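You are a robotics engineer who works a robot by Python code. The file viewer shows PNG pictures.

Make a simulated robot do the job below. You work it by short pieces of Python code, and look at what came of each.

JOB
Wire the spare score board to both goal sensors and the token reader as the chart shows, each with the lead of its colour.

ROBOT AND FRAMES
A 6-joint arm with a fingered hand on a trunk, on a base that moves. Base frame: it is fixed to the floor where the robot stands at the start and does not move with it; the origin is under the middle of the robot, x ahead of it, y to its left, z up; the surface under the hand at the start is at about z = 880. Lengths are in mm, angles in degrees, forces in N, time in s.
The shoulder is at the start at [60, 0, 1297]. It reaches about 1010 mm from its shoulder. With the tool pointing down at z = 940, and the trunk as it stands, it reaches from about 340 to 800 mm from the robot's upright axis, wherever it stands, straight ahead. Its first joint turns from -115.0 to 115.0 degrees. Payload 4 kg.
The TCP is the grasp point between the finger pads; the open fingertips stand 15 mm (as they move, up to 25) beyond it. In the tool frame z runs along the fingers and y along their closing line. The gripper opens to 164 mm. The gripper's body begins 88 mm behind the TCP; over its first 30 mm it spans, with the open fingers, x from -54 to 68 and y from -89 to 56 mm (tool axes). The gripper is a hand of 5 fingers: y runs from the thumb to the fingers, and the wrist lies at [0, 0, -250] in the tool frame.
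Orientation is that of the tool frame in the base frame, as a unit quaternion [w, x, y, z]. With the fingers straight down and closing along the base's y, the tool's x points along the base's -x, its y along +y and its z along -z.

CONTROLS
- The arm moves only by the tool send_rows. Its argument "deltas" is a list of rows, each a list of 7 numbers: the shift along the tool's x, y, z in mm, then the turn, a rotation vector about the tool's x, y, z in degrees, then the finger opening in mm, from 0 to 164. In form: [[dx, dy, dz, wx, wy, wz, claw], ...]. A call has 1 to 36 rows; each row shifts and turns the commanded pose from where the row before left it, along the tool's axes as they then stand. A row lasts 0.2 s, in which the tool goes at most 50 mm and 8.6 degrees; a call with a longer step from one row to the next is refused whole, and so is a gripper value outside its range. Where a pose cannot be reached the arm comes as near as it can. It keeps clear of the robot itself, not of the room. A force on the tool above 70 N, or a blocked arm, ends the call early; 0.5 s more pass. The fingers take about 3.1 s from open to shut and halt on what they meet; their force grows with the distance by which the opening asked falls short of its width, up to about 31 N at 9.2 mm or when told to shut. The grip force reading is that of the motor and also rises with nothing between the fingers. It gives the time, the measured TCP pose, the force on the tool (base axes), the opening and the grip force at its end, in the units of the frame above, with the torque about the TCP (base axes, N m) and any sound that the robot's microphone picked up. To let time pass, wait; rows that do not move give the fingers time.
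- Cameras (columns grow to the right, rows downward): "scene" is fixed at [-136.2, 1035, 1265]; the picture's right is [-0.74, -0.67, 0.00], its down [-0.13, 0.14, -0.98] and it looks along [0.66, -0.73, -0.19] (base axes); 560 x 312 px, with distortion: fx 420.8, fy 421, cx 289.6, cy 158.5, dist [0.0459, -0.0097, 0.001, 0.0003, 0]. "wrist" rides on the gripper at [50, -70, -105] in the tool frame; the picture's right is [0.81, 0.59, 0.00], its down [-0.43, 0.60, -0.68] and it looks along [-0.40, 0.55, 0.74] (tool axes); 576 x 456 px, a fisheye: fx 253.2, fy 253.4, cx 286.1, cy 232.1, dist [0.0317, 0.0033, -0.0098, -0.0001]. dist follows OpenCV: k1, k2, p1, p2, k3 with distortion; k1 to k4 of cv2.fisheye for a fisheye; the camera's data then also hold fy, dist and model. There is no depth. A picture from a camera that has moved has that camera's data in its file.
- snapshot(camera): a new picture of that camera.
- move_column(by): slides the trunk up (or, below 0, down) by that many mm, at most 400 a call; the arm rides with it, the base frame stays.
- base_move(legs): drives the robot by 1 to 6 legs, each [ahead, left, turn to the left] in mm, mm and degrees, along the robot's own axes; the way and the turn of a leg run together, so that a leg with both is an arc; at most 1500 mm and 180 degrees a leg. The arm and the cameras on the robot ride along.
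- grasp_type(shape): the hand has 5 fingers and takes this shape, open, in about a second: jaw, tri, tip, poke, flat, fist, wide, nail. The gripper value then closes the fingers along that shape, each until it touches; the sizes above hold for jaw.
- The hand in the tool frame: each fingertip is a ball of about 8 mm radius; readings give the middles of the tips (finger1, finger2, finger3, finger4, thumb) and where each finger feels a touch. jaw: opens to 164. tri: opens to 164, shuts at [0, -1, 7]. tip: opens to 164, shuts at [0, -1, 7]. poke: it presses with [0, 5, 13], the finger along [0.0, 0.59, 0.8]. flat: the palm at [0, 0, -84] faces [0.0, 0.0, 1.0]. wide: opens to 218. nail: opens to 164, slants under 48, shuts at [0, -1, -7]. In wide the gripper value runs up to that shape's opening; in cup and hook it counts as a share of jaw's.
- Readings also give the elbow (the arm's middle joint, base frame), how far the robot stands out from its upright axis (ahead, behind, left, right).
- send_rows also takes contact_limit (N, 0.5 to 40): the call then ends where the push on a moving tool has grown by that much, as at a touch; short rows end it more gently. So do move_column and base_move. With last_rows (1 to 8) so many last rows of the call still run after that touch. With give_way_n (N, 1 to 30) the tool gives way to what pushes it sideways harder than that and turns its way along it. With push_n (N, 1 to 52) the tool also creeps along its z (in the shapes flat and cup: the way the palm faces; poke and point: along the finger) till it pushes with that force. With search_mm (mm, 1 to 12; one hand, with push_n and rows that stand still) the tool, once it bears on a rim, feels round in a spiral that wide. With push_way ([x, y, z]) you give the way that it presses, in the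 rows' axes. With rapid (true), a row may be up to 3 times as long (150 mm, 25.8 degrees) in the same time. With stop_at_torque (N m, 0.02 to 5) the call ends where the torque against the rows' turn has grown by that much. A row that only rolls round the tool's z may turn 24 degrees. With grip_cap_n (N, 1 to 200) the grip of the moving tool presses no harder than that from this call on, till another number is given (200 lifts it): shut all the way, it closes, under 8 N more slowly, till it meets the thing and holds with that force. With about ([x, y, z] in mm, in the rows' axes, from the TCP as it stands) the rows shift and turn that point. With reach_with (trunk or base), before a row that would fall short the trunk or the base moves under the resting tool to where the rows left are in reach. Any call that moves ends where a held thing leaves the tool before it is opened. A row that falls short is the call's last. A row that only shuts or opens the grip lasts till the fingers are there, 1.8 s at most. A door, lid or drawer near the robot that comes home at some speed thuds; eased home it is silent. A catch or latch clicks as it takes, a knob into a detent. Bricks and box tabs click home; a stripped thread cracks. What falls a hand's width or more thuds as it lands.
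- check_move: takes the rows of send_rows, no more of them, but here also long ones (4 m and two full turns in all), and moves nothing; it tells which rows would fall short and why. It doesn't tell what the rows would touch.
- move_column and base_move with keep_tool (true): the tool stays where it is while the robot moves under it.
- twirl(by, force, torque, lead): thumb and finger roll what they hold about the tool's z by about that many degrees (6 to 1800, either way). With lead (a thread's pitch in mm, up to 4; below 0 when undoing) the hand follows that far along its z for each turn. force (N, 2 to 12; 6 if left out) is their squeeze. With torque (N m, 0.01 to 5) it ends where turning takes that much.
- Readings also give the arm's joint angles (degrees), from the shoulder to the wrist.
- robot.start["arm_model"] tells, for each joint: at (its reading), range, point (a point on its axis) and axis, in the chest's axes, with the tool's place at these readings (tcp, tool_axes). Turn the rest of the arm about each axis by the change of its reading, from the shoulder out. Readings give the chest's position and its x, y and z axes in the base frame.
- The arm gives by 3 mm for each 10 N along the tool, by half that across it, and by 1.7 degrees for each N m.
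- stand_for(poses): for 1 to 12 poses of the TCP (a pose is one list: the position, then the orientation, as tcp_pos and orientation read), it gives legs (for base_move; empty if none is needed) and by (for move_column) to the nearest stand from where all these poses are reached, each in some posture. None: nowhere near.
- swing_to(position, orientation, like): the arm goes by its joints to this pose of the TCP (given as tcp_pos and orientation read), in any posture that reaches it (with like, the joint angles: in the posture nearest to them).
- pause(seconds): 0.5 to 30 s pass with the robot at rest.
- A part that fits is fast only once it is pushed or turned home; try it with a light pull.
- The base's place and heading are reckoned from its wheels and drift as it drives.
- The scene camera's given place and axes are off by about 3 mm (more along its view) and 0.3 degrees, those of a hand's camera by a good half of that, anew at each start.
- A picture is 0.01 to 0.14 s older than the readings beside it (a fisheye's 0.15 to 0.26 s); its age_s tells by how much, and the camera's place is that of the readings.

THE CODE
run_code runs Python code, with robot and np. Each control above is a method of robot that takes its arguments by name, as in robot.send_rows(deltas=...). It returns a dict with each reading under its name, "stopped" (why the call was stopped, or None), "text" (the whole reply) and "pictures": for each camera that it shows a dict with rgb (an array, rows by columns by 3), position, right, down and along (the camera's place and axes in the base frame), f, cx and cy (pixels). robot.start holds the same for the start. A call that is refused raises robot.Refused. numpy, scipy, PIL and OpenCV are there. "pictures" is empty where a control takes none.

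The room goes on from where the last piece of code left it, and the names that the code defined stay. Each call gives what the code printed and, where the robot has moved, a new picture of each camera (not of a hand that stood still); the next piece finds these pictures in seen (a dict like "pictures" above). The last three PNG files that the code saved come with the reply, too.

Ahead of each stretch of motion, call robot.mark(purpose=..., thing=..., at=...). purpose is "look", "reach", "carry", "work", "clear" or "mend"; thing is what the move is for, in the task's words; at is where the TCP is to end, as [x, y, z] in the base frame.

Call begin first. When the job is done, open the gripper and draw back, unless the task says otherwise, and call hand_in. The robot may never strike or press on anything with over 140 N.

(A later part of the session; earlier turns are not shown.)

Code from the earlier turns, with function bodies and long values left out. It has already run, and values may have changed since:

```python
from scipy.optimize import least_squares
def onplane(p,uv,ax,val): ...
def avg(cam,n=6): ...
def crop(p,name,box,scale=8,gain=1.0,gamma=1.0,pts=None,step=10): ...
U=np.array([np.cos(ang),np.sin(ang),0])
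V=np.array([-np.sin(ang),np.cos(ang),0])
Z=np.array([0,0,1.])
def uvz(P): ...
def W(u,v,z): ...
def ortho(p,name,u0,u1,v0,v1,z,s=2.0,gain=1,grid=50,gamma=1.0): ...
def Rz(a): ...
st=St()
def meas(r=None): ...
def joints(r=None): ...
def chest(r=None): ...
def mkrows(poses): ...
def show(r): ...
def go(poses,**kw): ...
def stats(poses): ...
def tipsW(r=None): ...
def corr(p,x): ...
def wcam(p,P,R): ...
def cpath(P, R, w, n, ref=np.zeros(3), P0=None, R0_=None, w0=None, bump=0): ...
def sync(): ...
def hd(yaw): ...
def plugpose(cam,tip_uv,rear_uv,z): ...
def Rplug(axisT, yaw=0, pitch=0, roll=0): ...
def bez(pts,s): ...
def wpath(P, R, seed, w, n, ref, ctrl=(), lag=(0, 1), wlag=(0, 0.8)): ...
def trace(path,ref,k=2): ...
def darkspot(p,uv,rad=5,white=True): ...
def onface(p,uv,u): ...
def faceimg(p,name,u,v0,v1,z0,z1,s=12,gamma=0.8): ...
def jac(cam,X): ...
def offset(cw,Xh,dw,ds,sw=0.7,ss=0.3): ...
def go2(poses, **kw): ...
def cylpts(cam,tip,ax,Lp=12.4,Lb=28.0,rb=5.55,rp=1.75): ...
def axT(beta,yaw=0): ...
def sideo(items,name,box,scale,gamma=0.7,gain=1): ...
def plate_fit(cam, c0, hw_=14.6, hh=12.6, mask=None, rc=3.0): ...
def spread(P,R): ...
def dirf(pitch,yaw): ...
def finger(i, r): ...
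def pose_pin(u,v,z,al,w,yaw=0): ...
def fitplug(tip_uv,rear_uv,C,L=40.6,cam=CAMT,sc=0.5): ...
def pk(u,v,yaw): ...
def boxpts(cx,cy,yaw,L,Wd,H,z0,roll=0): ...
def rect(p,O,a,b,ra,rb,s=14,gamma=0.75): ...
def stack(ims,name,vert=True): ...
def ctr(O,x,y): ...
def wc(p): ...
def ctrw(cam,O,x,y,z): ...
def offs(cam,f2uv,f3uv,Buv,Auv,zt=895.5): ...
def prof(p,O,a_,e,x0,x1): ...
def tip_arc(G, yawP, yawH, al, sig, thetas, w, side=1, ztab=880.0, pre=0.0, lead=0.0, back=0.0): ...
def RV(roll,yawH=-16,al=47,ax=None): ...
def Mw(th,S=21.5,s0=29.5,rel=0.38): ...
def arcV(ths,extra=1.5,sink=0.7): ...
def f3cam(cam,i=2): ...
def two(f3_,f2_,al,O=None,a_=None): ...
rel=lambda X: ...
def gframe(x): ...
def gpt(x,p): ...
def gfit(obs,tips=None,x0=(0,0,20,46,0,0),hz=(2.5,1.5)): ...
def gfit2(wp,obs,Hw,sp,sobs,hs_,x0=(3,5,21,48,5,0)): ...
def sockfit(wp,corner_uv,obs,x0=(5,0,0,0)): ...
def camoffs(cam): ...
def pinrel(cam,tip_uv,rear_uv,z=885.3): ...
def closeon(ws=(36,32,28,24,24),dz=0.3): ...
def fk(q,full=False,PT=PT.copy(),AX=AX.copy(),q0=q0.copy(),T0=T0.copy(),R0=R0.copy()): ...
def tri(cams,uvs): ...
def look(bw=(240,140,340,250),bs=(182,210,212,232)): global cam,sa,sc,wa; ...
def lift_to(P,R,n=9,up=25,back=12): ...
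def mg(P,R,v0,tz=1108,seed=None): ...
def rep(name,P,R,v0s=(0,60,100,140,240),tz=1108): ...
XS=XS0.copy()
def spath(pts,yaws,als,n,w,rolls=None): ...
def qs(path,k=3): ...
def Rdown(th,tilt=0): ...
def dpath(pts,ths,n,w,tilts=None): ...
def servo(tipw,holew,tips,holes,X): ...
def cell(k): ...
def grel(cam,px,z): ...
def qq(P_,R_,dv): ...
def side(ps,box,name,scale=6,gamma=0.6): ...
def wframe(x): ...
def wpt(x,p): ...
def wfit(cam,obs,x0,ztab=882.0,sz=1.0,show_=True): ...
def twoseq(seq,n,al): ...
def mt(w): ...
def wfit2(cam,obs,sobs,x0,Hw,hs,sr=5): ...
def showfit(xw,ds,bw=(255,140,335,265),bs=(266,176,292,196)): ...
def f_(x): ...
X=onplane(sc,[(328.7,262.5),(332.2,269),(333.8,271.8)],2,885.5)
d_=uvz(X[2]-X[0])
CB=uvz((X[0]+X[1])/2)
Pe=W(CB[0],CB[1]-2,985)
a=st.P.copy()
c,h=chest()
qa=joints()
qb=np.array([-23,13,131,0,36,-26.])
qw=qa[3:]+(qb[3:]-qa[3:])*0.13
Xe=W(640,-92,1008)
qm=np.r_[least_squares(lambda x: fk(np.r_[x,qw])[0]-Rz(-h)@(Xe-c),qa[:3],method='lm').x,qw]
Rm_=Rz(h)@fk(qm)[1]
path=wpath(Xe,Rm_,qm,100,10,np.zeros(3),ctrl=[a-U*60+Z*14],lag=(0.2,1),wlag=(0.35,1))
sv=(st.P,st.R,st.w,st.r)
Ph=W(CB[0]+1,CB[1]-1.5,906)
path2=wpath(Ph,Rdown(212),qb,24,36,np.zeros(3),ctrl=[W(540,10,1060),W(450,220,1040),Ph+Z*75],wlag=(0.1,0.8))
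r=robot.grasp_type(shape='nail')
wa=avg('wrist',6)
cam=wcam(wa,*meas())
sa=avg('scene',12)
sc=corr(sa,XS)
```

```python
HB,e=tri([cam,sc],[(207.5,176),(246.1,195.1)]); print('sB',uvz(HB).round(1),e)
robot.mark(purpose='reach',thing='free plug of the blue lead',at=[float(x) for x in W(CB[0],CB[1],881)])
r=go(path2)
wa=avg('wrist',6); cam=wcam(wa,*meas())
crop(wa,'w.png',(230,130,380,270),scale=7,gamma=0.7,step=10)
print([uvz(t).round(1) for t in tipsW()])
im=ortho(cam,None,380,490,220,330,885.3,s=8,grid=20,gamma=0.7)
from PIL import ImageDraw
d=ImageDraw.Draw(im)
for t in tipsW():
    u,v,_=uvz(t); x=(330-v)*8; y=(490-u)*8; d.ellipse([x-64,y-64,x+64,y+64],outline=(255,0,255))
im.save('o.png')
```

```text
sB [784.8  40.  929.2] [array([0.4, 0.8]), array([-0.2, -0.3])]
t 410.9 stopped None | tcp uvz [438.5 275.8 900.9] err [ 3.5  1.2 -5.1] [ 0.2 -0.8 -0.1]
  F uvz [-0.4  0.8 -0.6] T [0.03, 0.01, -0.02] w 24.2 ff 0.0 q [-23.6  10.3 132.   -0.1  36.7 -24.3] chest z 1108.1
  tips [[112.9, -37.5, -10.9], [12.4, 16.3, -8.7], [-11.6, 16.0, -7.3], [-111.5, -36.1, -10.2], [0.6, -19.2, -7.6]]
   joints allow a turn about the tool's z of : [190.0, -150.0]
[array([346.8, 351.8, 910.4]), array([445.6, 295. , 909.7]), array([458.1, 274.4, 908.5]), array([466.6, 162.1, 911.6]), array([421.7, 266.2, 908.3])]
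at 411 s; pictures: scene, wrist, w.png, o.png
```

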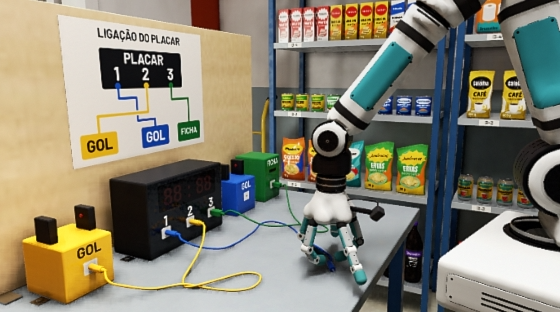

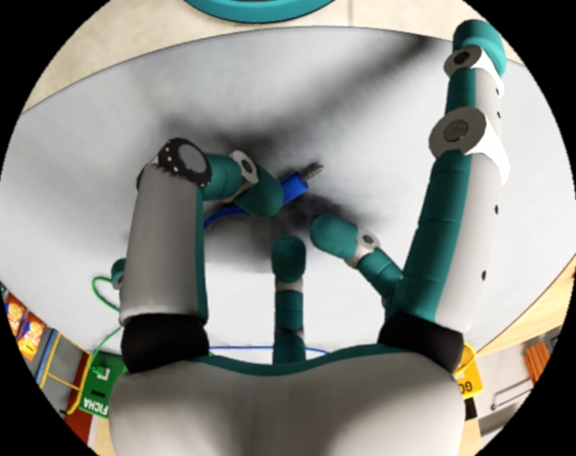

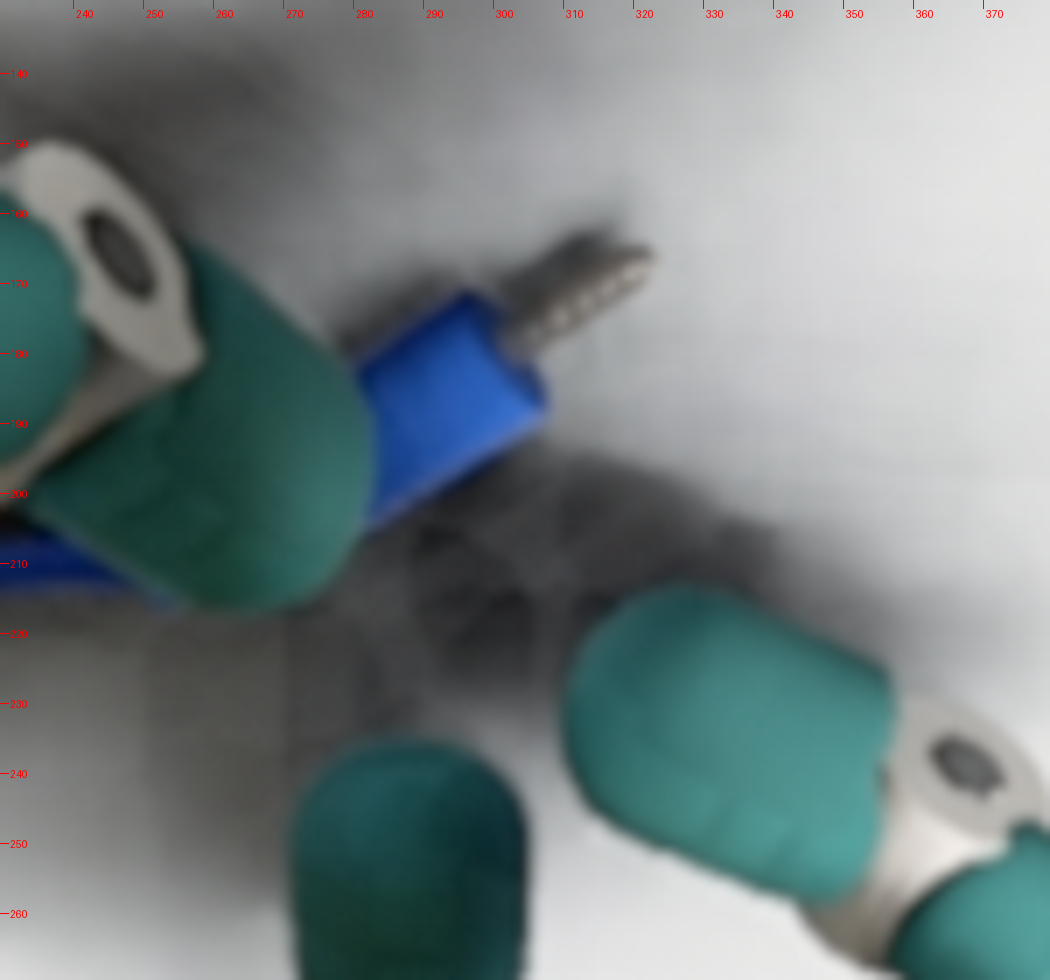

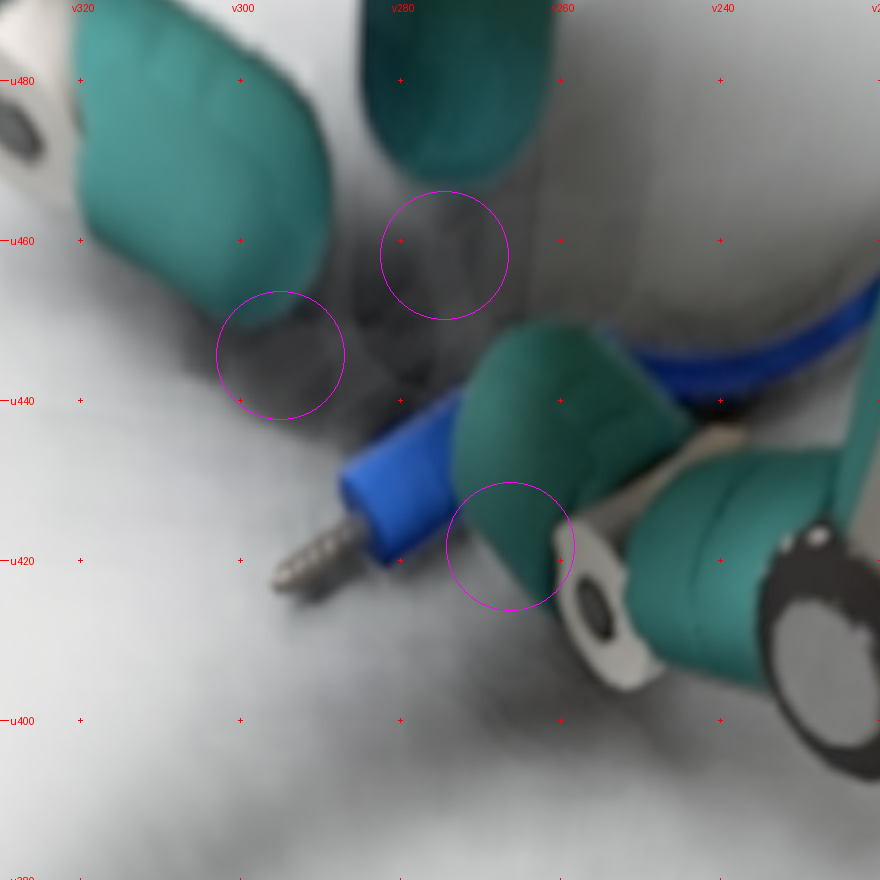

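```python
print(uvz(camoffs(cam)))
tip,fr,yaw=plugpose(cam,(322.3,166.3),(302,179.8),885.3)
Cb=tip-hd(yaw)*27.5; Pm,Rm=meas(); print('centre',uvz(Cb).round(1),'in tool',(Rm.T@(Cb-Pm)).round(1))
err=Pm-st.P; R_=Rdown(yaw+90-0.5)
Pt=Cb-camoffs(cam)-R_@np.array([0,-1.5,0]); Pt[2]=886.0; print(uvz(Pt).round(1))
r=go(cpath(Pt-err,R_,24,4))
wa=avg('wrist',6); cam=wcam(wa,*meas())
crop(wa,'w.png',(230,150,380,290),scale=7,gamma=0.7,step=10)
print([uvz(t).round(1) for t in tipsW()])
```

```text
[0.3185754  0.89067431 0.        ]
tip [416.9 295.8 885.3] rear [424.8 284.7 885.3] yaw 125.4 len 13.6
centre [432.8 273.4 885.3] in tool [ 1.  -6.3 15.5]
[433.8 273.3 886. ]
t 412.0 stopped None | tcp uvz [432.9 272.  885.6] err [ 2.7 -0.2 -5.5] [ 0.2 -0.5 -0.2]
  F uvz [-0.2  0.1 -0.1] T [0.02, -0.03, -0.01] w 24.2 ff 0.0 q [-23.   11.8 133.1  -0.2  34.4 -27.5] chest z 1108.1
  tips [[112.9, -37.5, -10.9], [12.4, 16.3, -8.7], [-11.6, 16.0, -7.3], [-111.5, -36.1, -10.2], [0.6, -19.2, -7.6]]
   joints allow a turn about the tool's z of : [200.0, -140.0]
[array([337.7, 343.4, 895.6]), array([439.2, 291.5, 894.4]), array([452.6, 271.6, 893.1]), array([466.6, 159.8, 896.1]), array([416.7, 261.5, 893. ])]
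at 412 s; pictures: scene, wrist, w.png
```

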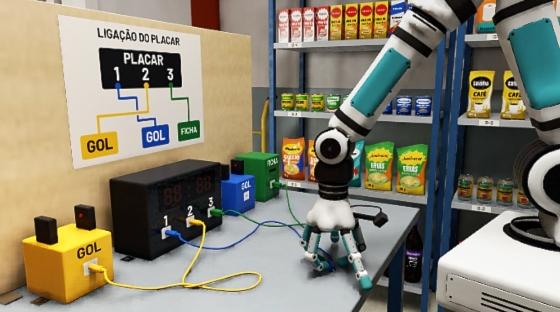

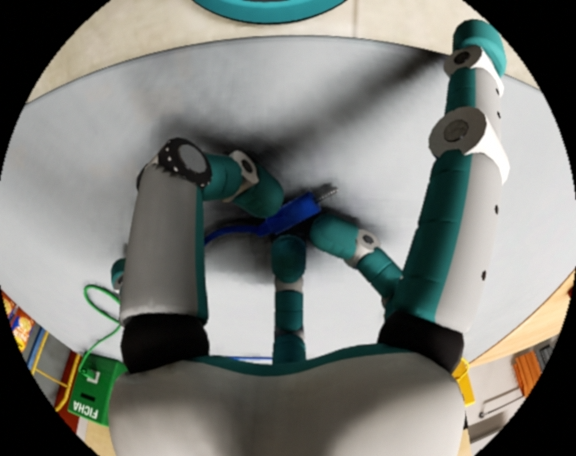

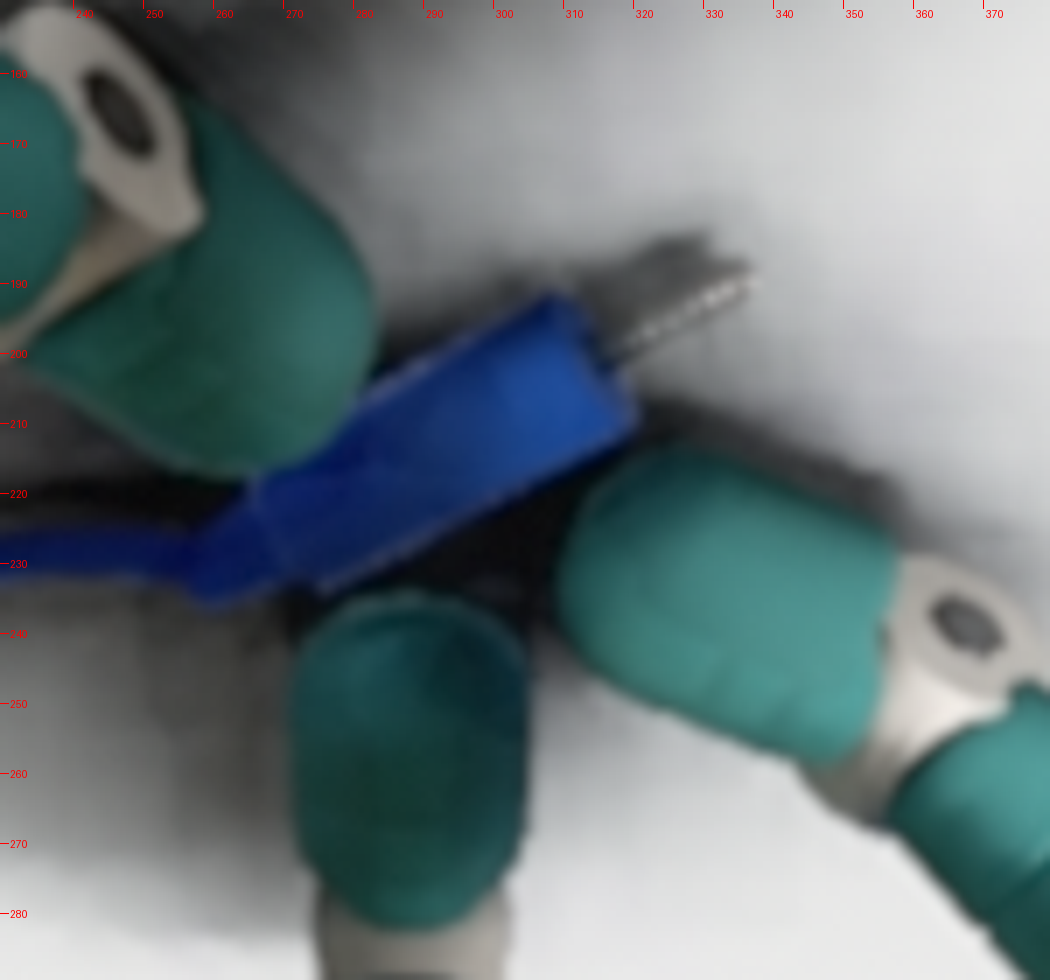

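```python
r=go2([(st.P-Z*k,st.R,24) for k in (2.5,5,7)],contact_limit=3)
r=robot.send_rows(deltas=[[0,0,0,0,0,0,0]]*6,grip_cap_n=5,push_n=3); st.r=r; st.w=0.; sync(); show(r)
wa=avg('wrist',6); cam=wcam(wa,*meas())
crop(wa,'w.png',(230,150,380,290),scale=7,gamma=0.6,step=10)
print([uvz(t).round(1) for t in tipsW()])
```

```text
t 412.8 stopped None | tcp uvz [433.7 271.9 881.2] err [ 3.5 -0.3 -2.9] [ 0.2 -0.5 -0.2]
  F uvz [0.3 0.4 1.6] T [-0.01, 0.0, -0.01] w 24.3 ff 0.1 q [-23.   12.9 133.   -0.2  33.5 -27.5] chest z 1108.2
  tips [[112.9, -37.5, -10.9], [12.4, 16.3, -8.7], [-11.6, 16.0, -7.3], [-111.5, -36.1, -10.2], [0.6, -19.2, -7.6]]
   touch : [None, None, [-11.6, 16.4, -0.2], None, [0.0, -19.6, -0.5]]
   joints allow a turn about the tool's z of : [200.0, -140.0]
t 414.7 stopped None | tcp uvz [432.6 272.1 881. ] err [0. 0. 0.] [0. 0. 0.]
  F uvz [-1.4 -0.6  5.5] T [-0.19, 0.04, 0.05] w 12.1 ff 4.9 q [-23.2  12.8 132.9  -0.5  33.7 -27.1] chest z 1108.2
  tips [[108.2, -34.7, -6.1], [8.3, 11.4, -8.2], [-8.3, 10.5, -7.6], [-106.2, -33.6, -5.5], [0.2, -14.3, -8.1]]
   mean force : [-0.23, -0.25, 3.87]
   touch : [[105.9, -32.7, -0.7], [5.7, 4.8, -6.9], [-6.0, 4.7, -6.4], [-105.9, -34.0, 1.0], [0.1, -7.5, -6.8]]
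   joints allow a turn about the tool's z of : [200.0, -140.0]
[array([342.4, 341.3, 886. ]), array([437.2, 285.4, 889.1]), array([445.9, 271.3, 888.7]), array([465.4, 165.7, 887.5]), array([420.7, 264.1, 889.1])]
at 415 s; pictures: scene, wrist, w.png
```

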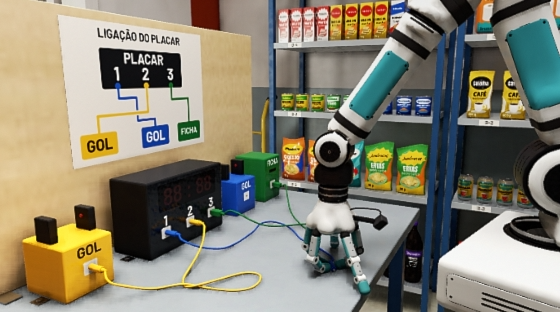

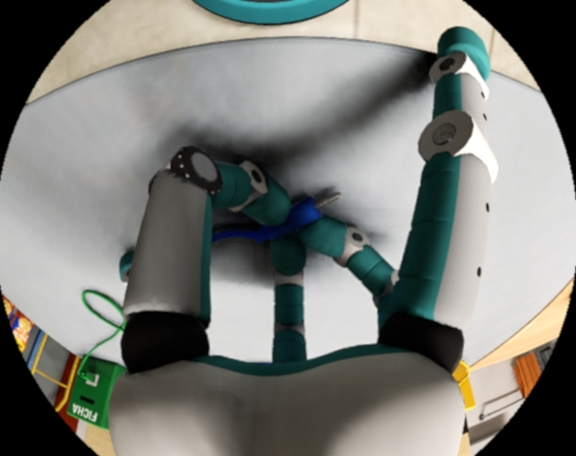

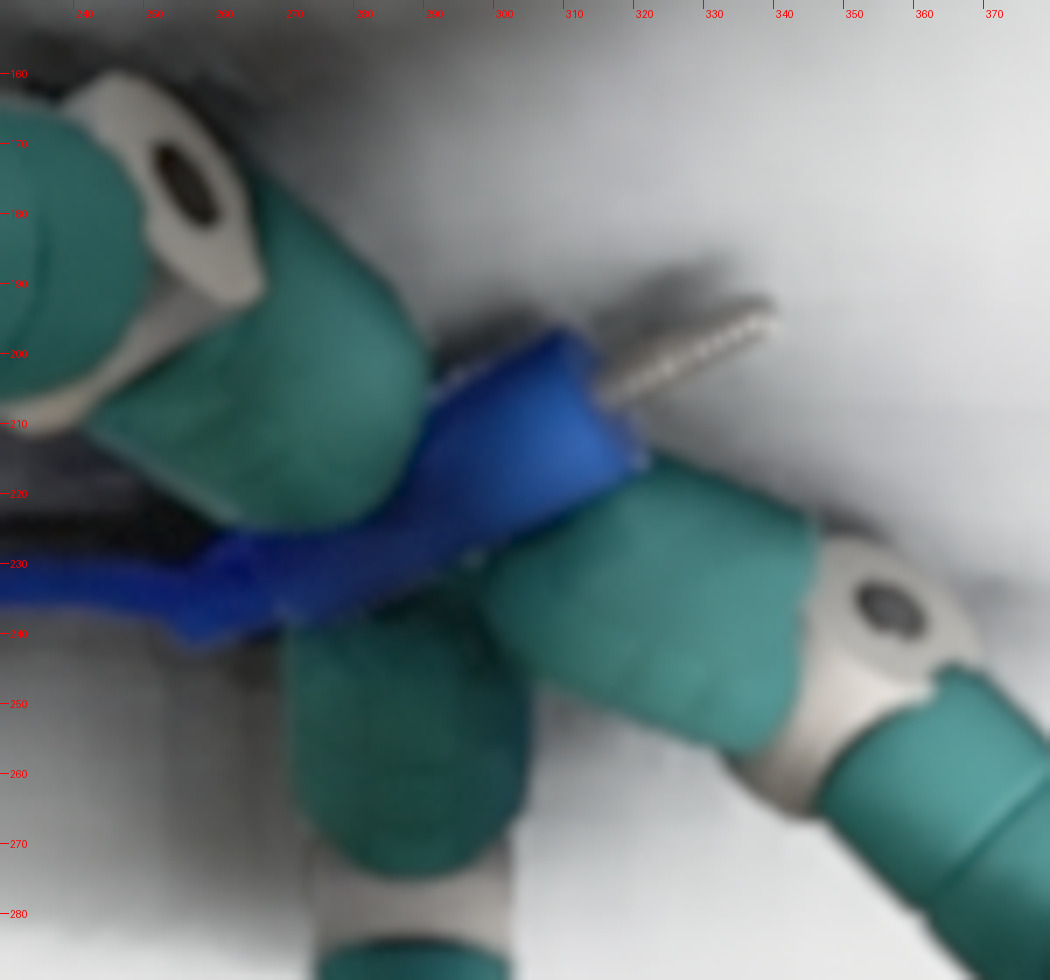

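```python
g=uvz(st.P); th0=np.degrees(np.arctan2(-st.R[:,1]@V,-st.R[:,1]@U))%360; print(th0)
lift=[(st.P+Z*k,st.R,0) for k in (5,13,21,29)]
g2=g+[0,0,29]
sv=(st.P,st.R); st.P=lift[-1][0]
path=dpath([g2,g2+[2,-14,22],(445,205,955),(472,130,957),(530,68,950),(605,50,935),(655,48,912),(666,48,899)],[th0,th0-5,185,150,118,103,100,100],27,0)
stats(path); trace(path,np.zeros(3),2); qs(path,4)
st.P,st.R=sv
print(robot.check_move(deltas=mkrows(lift+path))['text'])
```

```text
214.7146331247359
n 27 max step 19.9 9.1
[433. 270. 915.] dip 90.0 yaw 0.0 roll 0.0 f1 [339. 343. 926.] f4 [466. 155. 926.] 0
[434. 260. 930.] dip 90.0 yaw 0.0 roll 0.0 f1 [345. 339. 941.] f4 [460. 144. 941.] 0
[438. 236. 946.] dip 90.0 yaw 0.0 roll 0.0 f1 [366. 330. 957.] f4 [442. 117. 957.] 0
[447. 199. 955.] dip 90.0 yaw 0.0 roll 0.0 f1 [405. 311. 966.] f4 [414.  84. 966.] 0
[458. 161. 957.] dip 90.0 yaw 0.0 roll 0.0 f1 [453. 280. 968.] f4 [393.  61. 968.] 0
[475. 125. 957.] dip 90.0 yaw 0.0 roll 0.0 f1 [505. 240. 968.] f4 [383.  49. 968.] 0
[498.  93. 955.] dip 90.0 yaw 0.0 roll 0.0 f1 [558. 195. 966.] f4 [390.  45. 966.] 0
[529.  68. 950.] dip 90.0 yaw 0.0 roll 0.0 f1 [612. 154. 961.] f4 [412.  47. 961.] 0
[567.  56. 944.] dip 90.0 yaw 0.0 roll 0.0 f1 [662. 127. 955.] f4 [448.  55. 955.] 0
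[605.  50. 935.] dip 90.0 yaw 0.0 roll 0.0 f1 [707. 111. 946.] f4 [487.  60. 946.] 0
[638.  48. 922.] dip 90.0 yaw 0.0 roll 0.0 f1 [743. 105. 933.] f4 [520.  64. 933.] 0
[658.  48. 909.] dip 90.0 yaw 0.0 roll 0.0 f1 [763. 104. 920.] f4 [540.  65. 920.] 0
[665.  48. 900.] dip 90.0 yaw 0.0 roll 0.0 f1 [770. 104. 911.] f4 [547.  65. 911.] 0
[-21.   7. 131.  -0.  42. -25.] 16 0.0
[-12.   5. 128.  -0.  46.  -6.] 19 0.0
[ -2.  11. 121.  -0.  48.  19.] 26 0.0
[  2.  21. 109.  -0.  51.  43.] 30 0.0
[ 2. 33. 92. -0. 55. 59.] 26 0.0
[ 0. 42. 80. -0. 57. 64.] 24 0.0
[ 0. 44. 78. -0. 57. 64.] 24 0.0
least 15
every row is in reach
fingertips at the last pose, as now bent (base frame): [[711.0, 307.0, 904.0], [641.0, 221.0, 905.0], [626.0, 215.0, 905.0], [519.0, 212.0, 902.0], [623.0, 240.0, 905.0]]
at 415 s; pictures: scene, wrist
```

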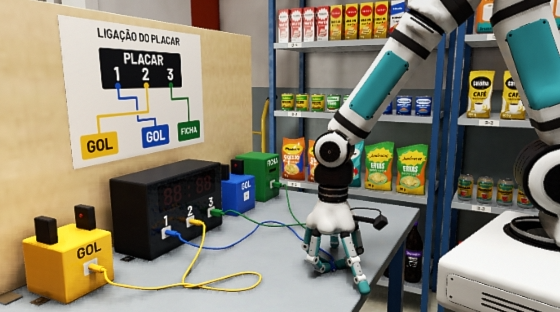

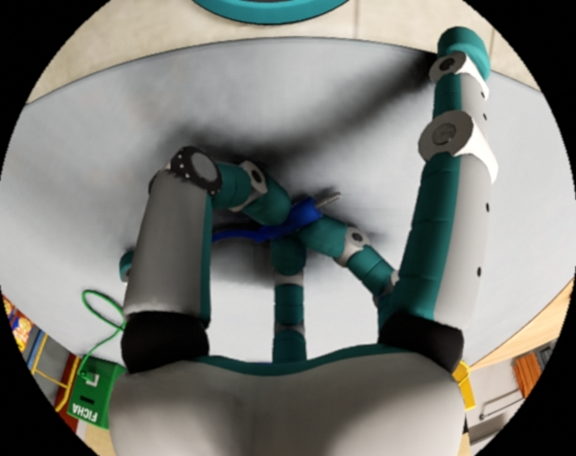

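```python
sv=(st.P,st.R); st.P=lift[-1][0]
path=dpath([g2,g2+[2,-14,22],(445,205,955),(472,130,957),(530,68,950),(605,50,935),(655,48,913),(666,48,900)],[th0,th0-5,185,151,119,103,100,100],30,0)
stats(path); st.P,st.R=sv
robot.mark(purpose='carry',thing='blue lead plug to the blue goal sensor',at=list(map(float,W(666,48,882))))
r=go(lift+path)
wa=avg('wrist',4); cam=wcam(wa,*meas()); sa=avg('scene',8); sc=corr(sa,XS)
im=ortho(sc,None,440,800,-80,260,883,s=2.4,grid=20,gamma=0.8)
im2=ortho(cam,None,440,800,-80,260,883,s=2.4,grid=20,gamma=0.7)
stack([im,im2],'o.png',vert=False)
crop(wa,'w.png',(200,140,380,290),scale=6,gamma=0.6,step=10)
```

```text
n 30 max step 17.9 8.0
t 421.9 stopped None | tcp uvz [667.4  48.2 896.9] err [ 1.4  0.2 -3.1] [ 0.4 -0.1  0.1]
  F uvz [-0.8  0.6  0.2] T [-0.02, -0.01, -0.01] w 12.1 ff 4.6 q [ 0.3 43.9 78.9  0.4 56.9 63.4] chest z 1108.6
  tips [[101.7, -33.5, -2.5], [7.7, 9.5, -7.7], [-7.2, 10.2, -8.1], [-102.2, -32.9, -1.0], [0.2, -14.3, -8.1]]
   touch : [None, [6.8, 5.5, -7.3], [-7.2, 4.8, -7.7], None, [0.6, -7.9, -7.2]]
   joints allow a turn about the tool's z of : [110.0, -230.0]
at 422 s; pictures: scene, wrist, o.png, w.png
```

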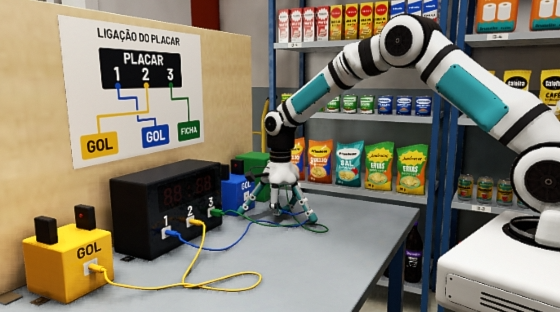

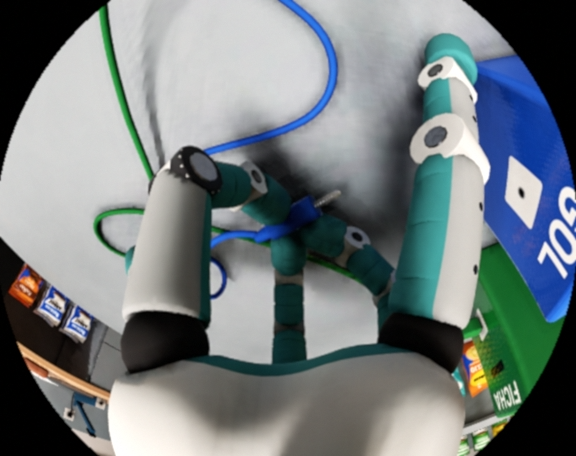

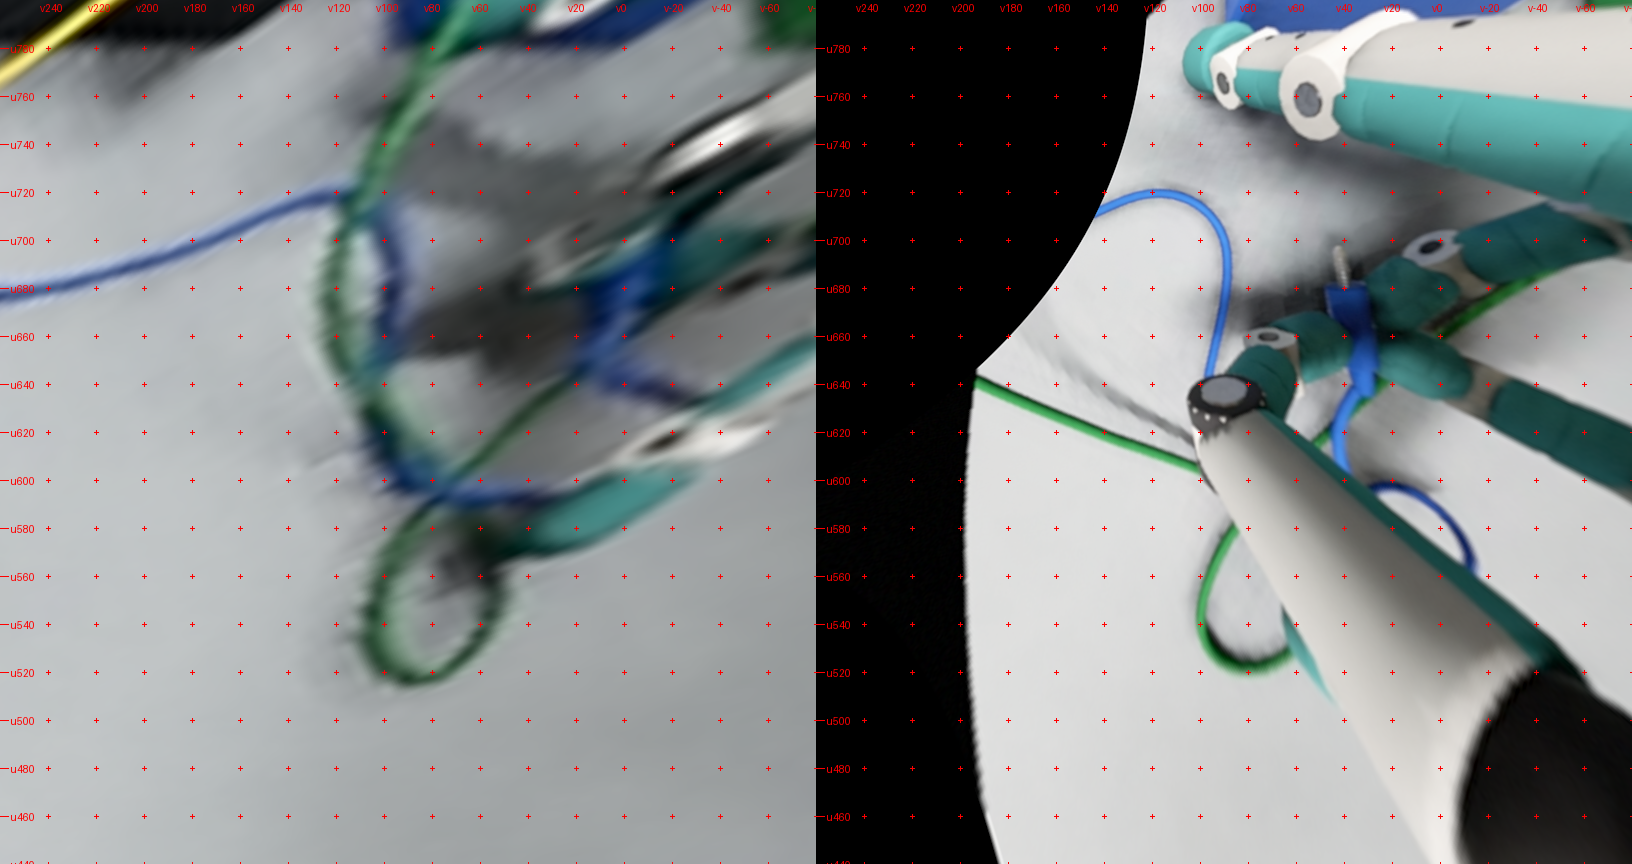

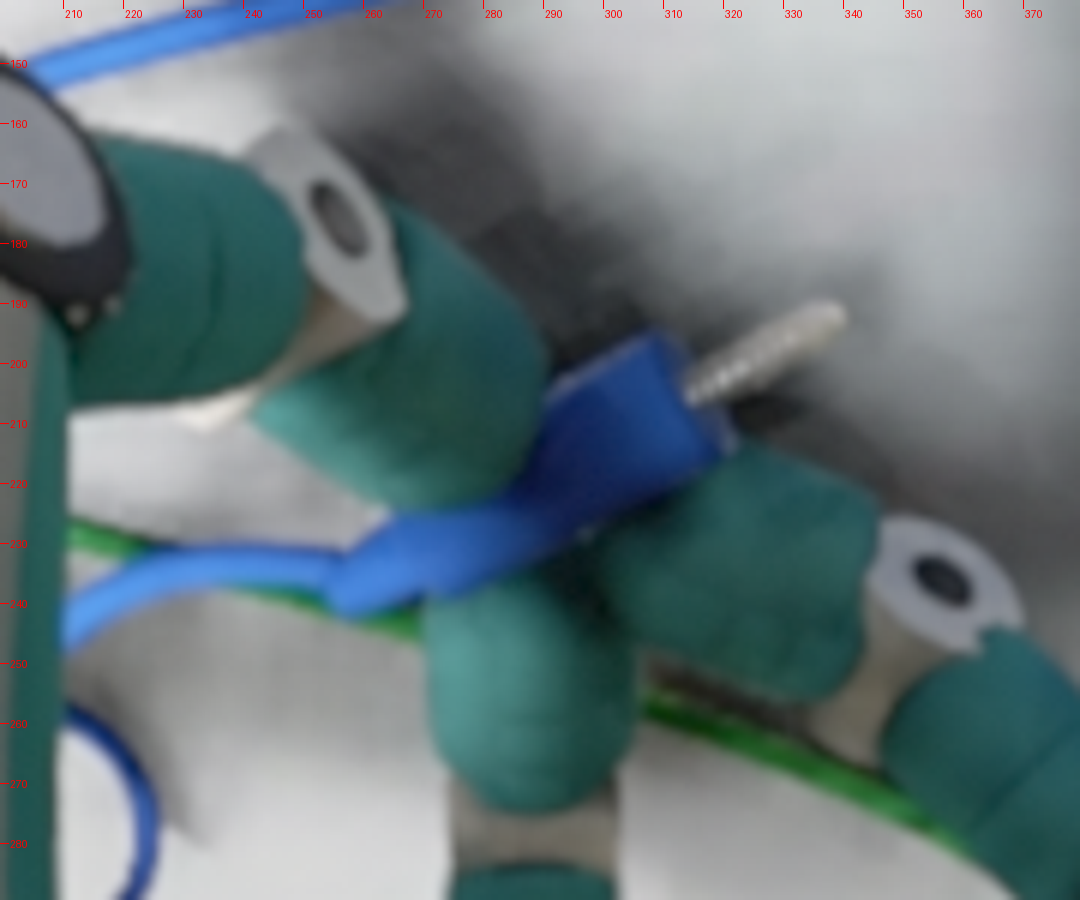

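```python
r=go2([(st.P-Z*k,st.R,0) for k in (4,8,11,13.5,15.5,17.5)],contact_limit=4)
wa=avg('wrist',4); cam=wcam(wa,*meas()); sa=avg('scene',12); sc=corr(sa,XS)
print([uvz(t).round(1) for t in tipsW()])
crop(sa,'s.png',(235,185,335,245),scale=12,gamma=0.7,step=10)
crop(wa,'w.png',(200,140,380,290),scale=6,gamma=0.6,step=10)
```

```text
t 423.7 stopped stopped in row 6: the force on the tool changed by as much as was asked; the commanded pose now lies on the row's line, as far along as the tool got | tcp uvz [668.1  49.2 884.8] err [2.1 1.2 2.3] [ 0.4  0.1 -0.1]
  F uvz [-0.5  0.5  2.2] T [0.02, 0.14, -0.02] w 12.1 ff 5.3 q [ 0.4 45.  78.9  0.5 56.  63.3] chest z 1108.6
  tips [[102.7, -33.4, -2.1], [7.7, 9.5, -7.7], [-7.2, 10.2, -8.1], [-101.8, -34.3, -2.4], [0.2, -14.3, -8.1]]
   touch : [[102.8, -32.7, 5.5], [7.5, 5.0, -6.5], [-6.3, 4.9, -6.6], [-102.2, -34.1, 4.8], [-0.4, -8.1, -7.0]]
   joints allow a turn about the tool's z of : [110.0, -230.0]
   stopped in row 6 : the force on the tool changed by as much as was asked; the commanded pose now lies on the row's line, as far along as the tool got
[array([763.6,  99.7, 887.3]), array([677.3,  41.1, 892.4]), array([662.8,  37.8, 892.8]), array([561.9,  65.5, 887.3]), array([665.9,  63.2, 893. ])]
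at 424 s; pictures: scene, wrist, s.png, w.png
```

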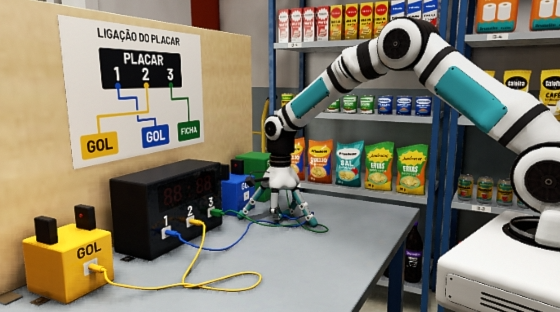

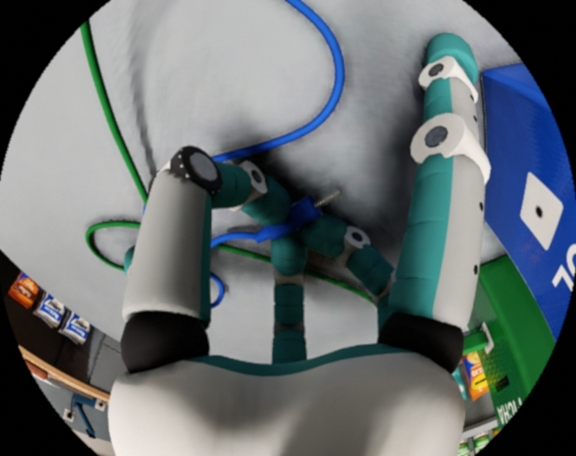

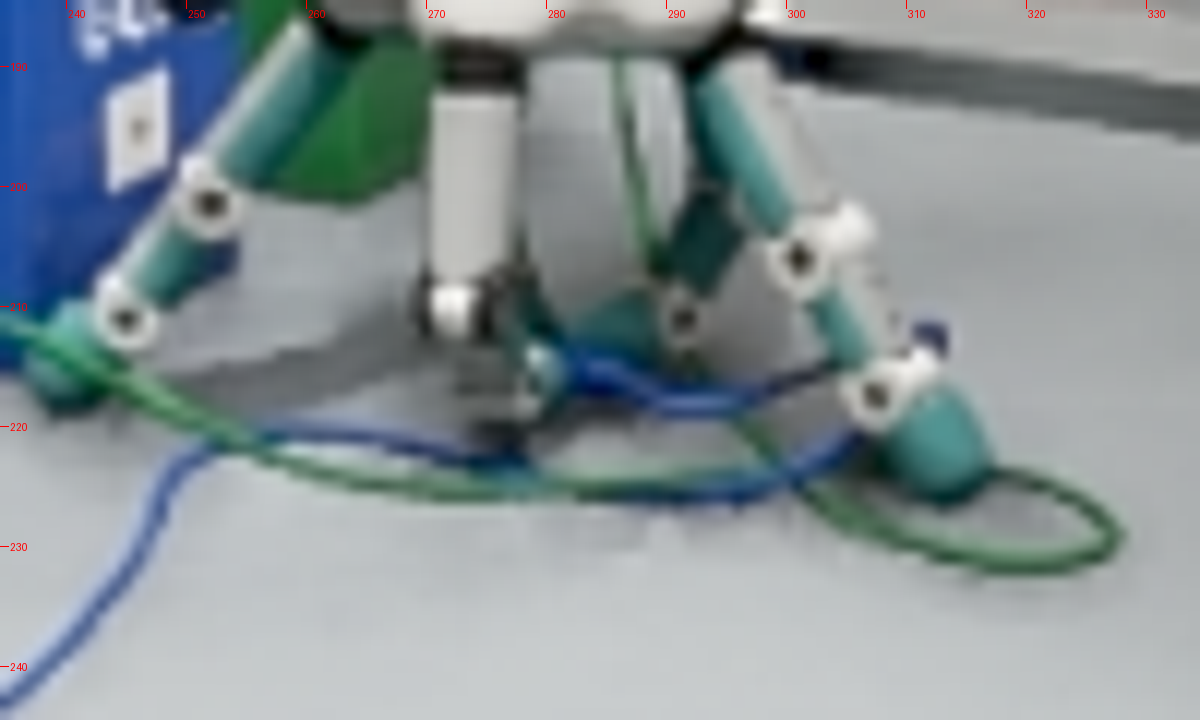

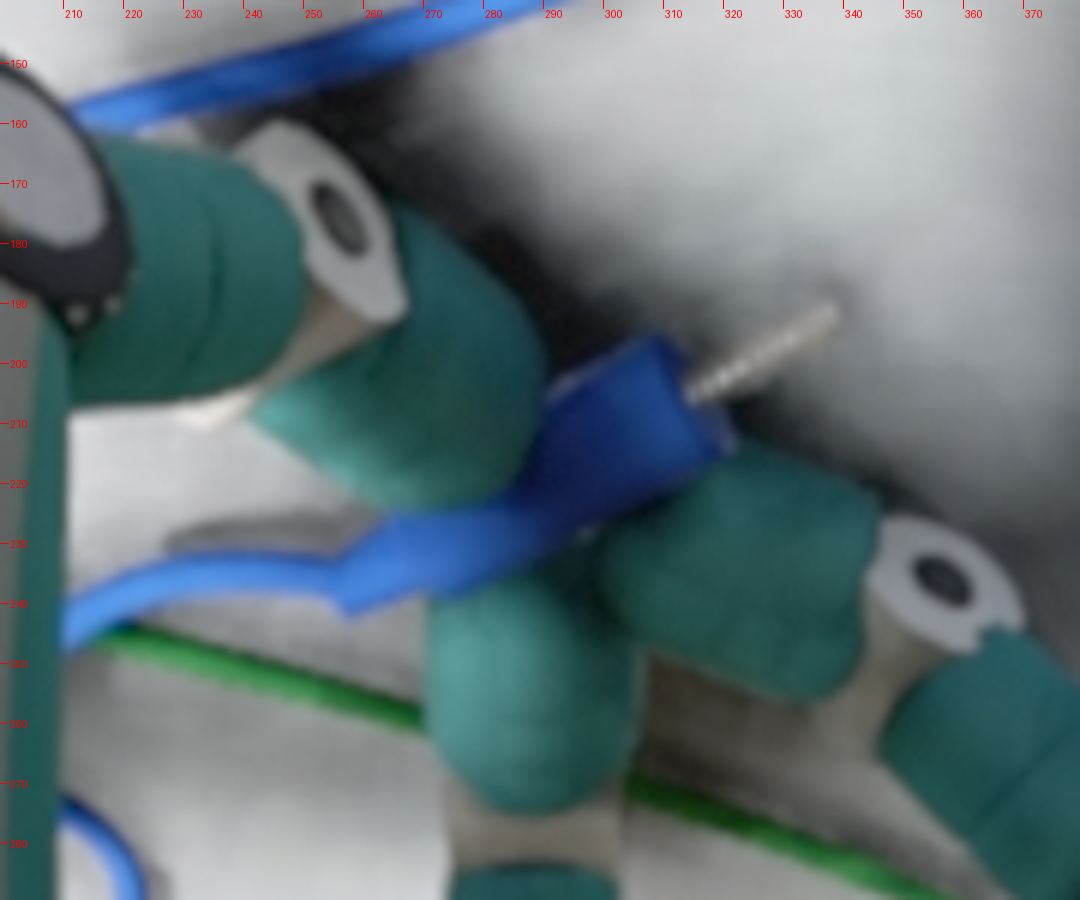

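```python
robot.mark(purpose='clear',thing='free plug of the blue lead',at=list(map(float,st.P+Z*45)))
P=st.P.copy(); R=st.R; print(uvz(P))
r=go([(P-Z*1.5,R,0),(P-Z*3,R,15),(P-Z*3,R,22),(P-Z*1.5,R,30),(P+Z*7,R,34),(P+W(-4,0,22),R,36),(P+W(-10,0,42),R,36)])
wa=avg('wrist',4); cam=wcam(wa,*meas()); sa=avg('scene',12); sc=corr(sa,XS)
im=ortho(sc,None,520,780,-60,160,885,s=3.6,grid=20,gamma=0.8)
im2=ortho(cam,None,520,780,-60,160,885,s=3.6,grid=20,gamma=0.7)
stack([im,im2],'o.png',vert=False)
crop(wa,'w.png',(230,100,380,230),scale=7,gamma=0.7,step=10)
```

```text
[666.   48.  887.9]
t 426.1 stopped None | tcp uvz [656.5  48.2 925.7] err [ 0.5  0.2 -4.2] [ 0.3 -0.2  0.1]
  F uvz [-0.3 -0.8 -1. ] T [-0.03, 0.01, 0.0] w 35.1 ff 0.0 q [ 0.6 39.9 81.3  0.4 58.5 63.1] chest z 1108.6
  tips [[112.3, -37.2, -11.4], [15.1, 20.9, -8.3], [-14.9, 20.9, -7.8], [-113.0, -36.8, -11.3], [-0.1, -26.5, -7.7]]
   joints allow a turn about the tool's z of : [110.0, -230.0]
at 426 s; pictures: scene, wrist, o.png, w.png
```

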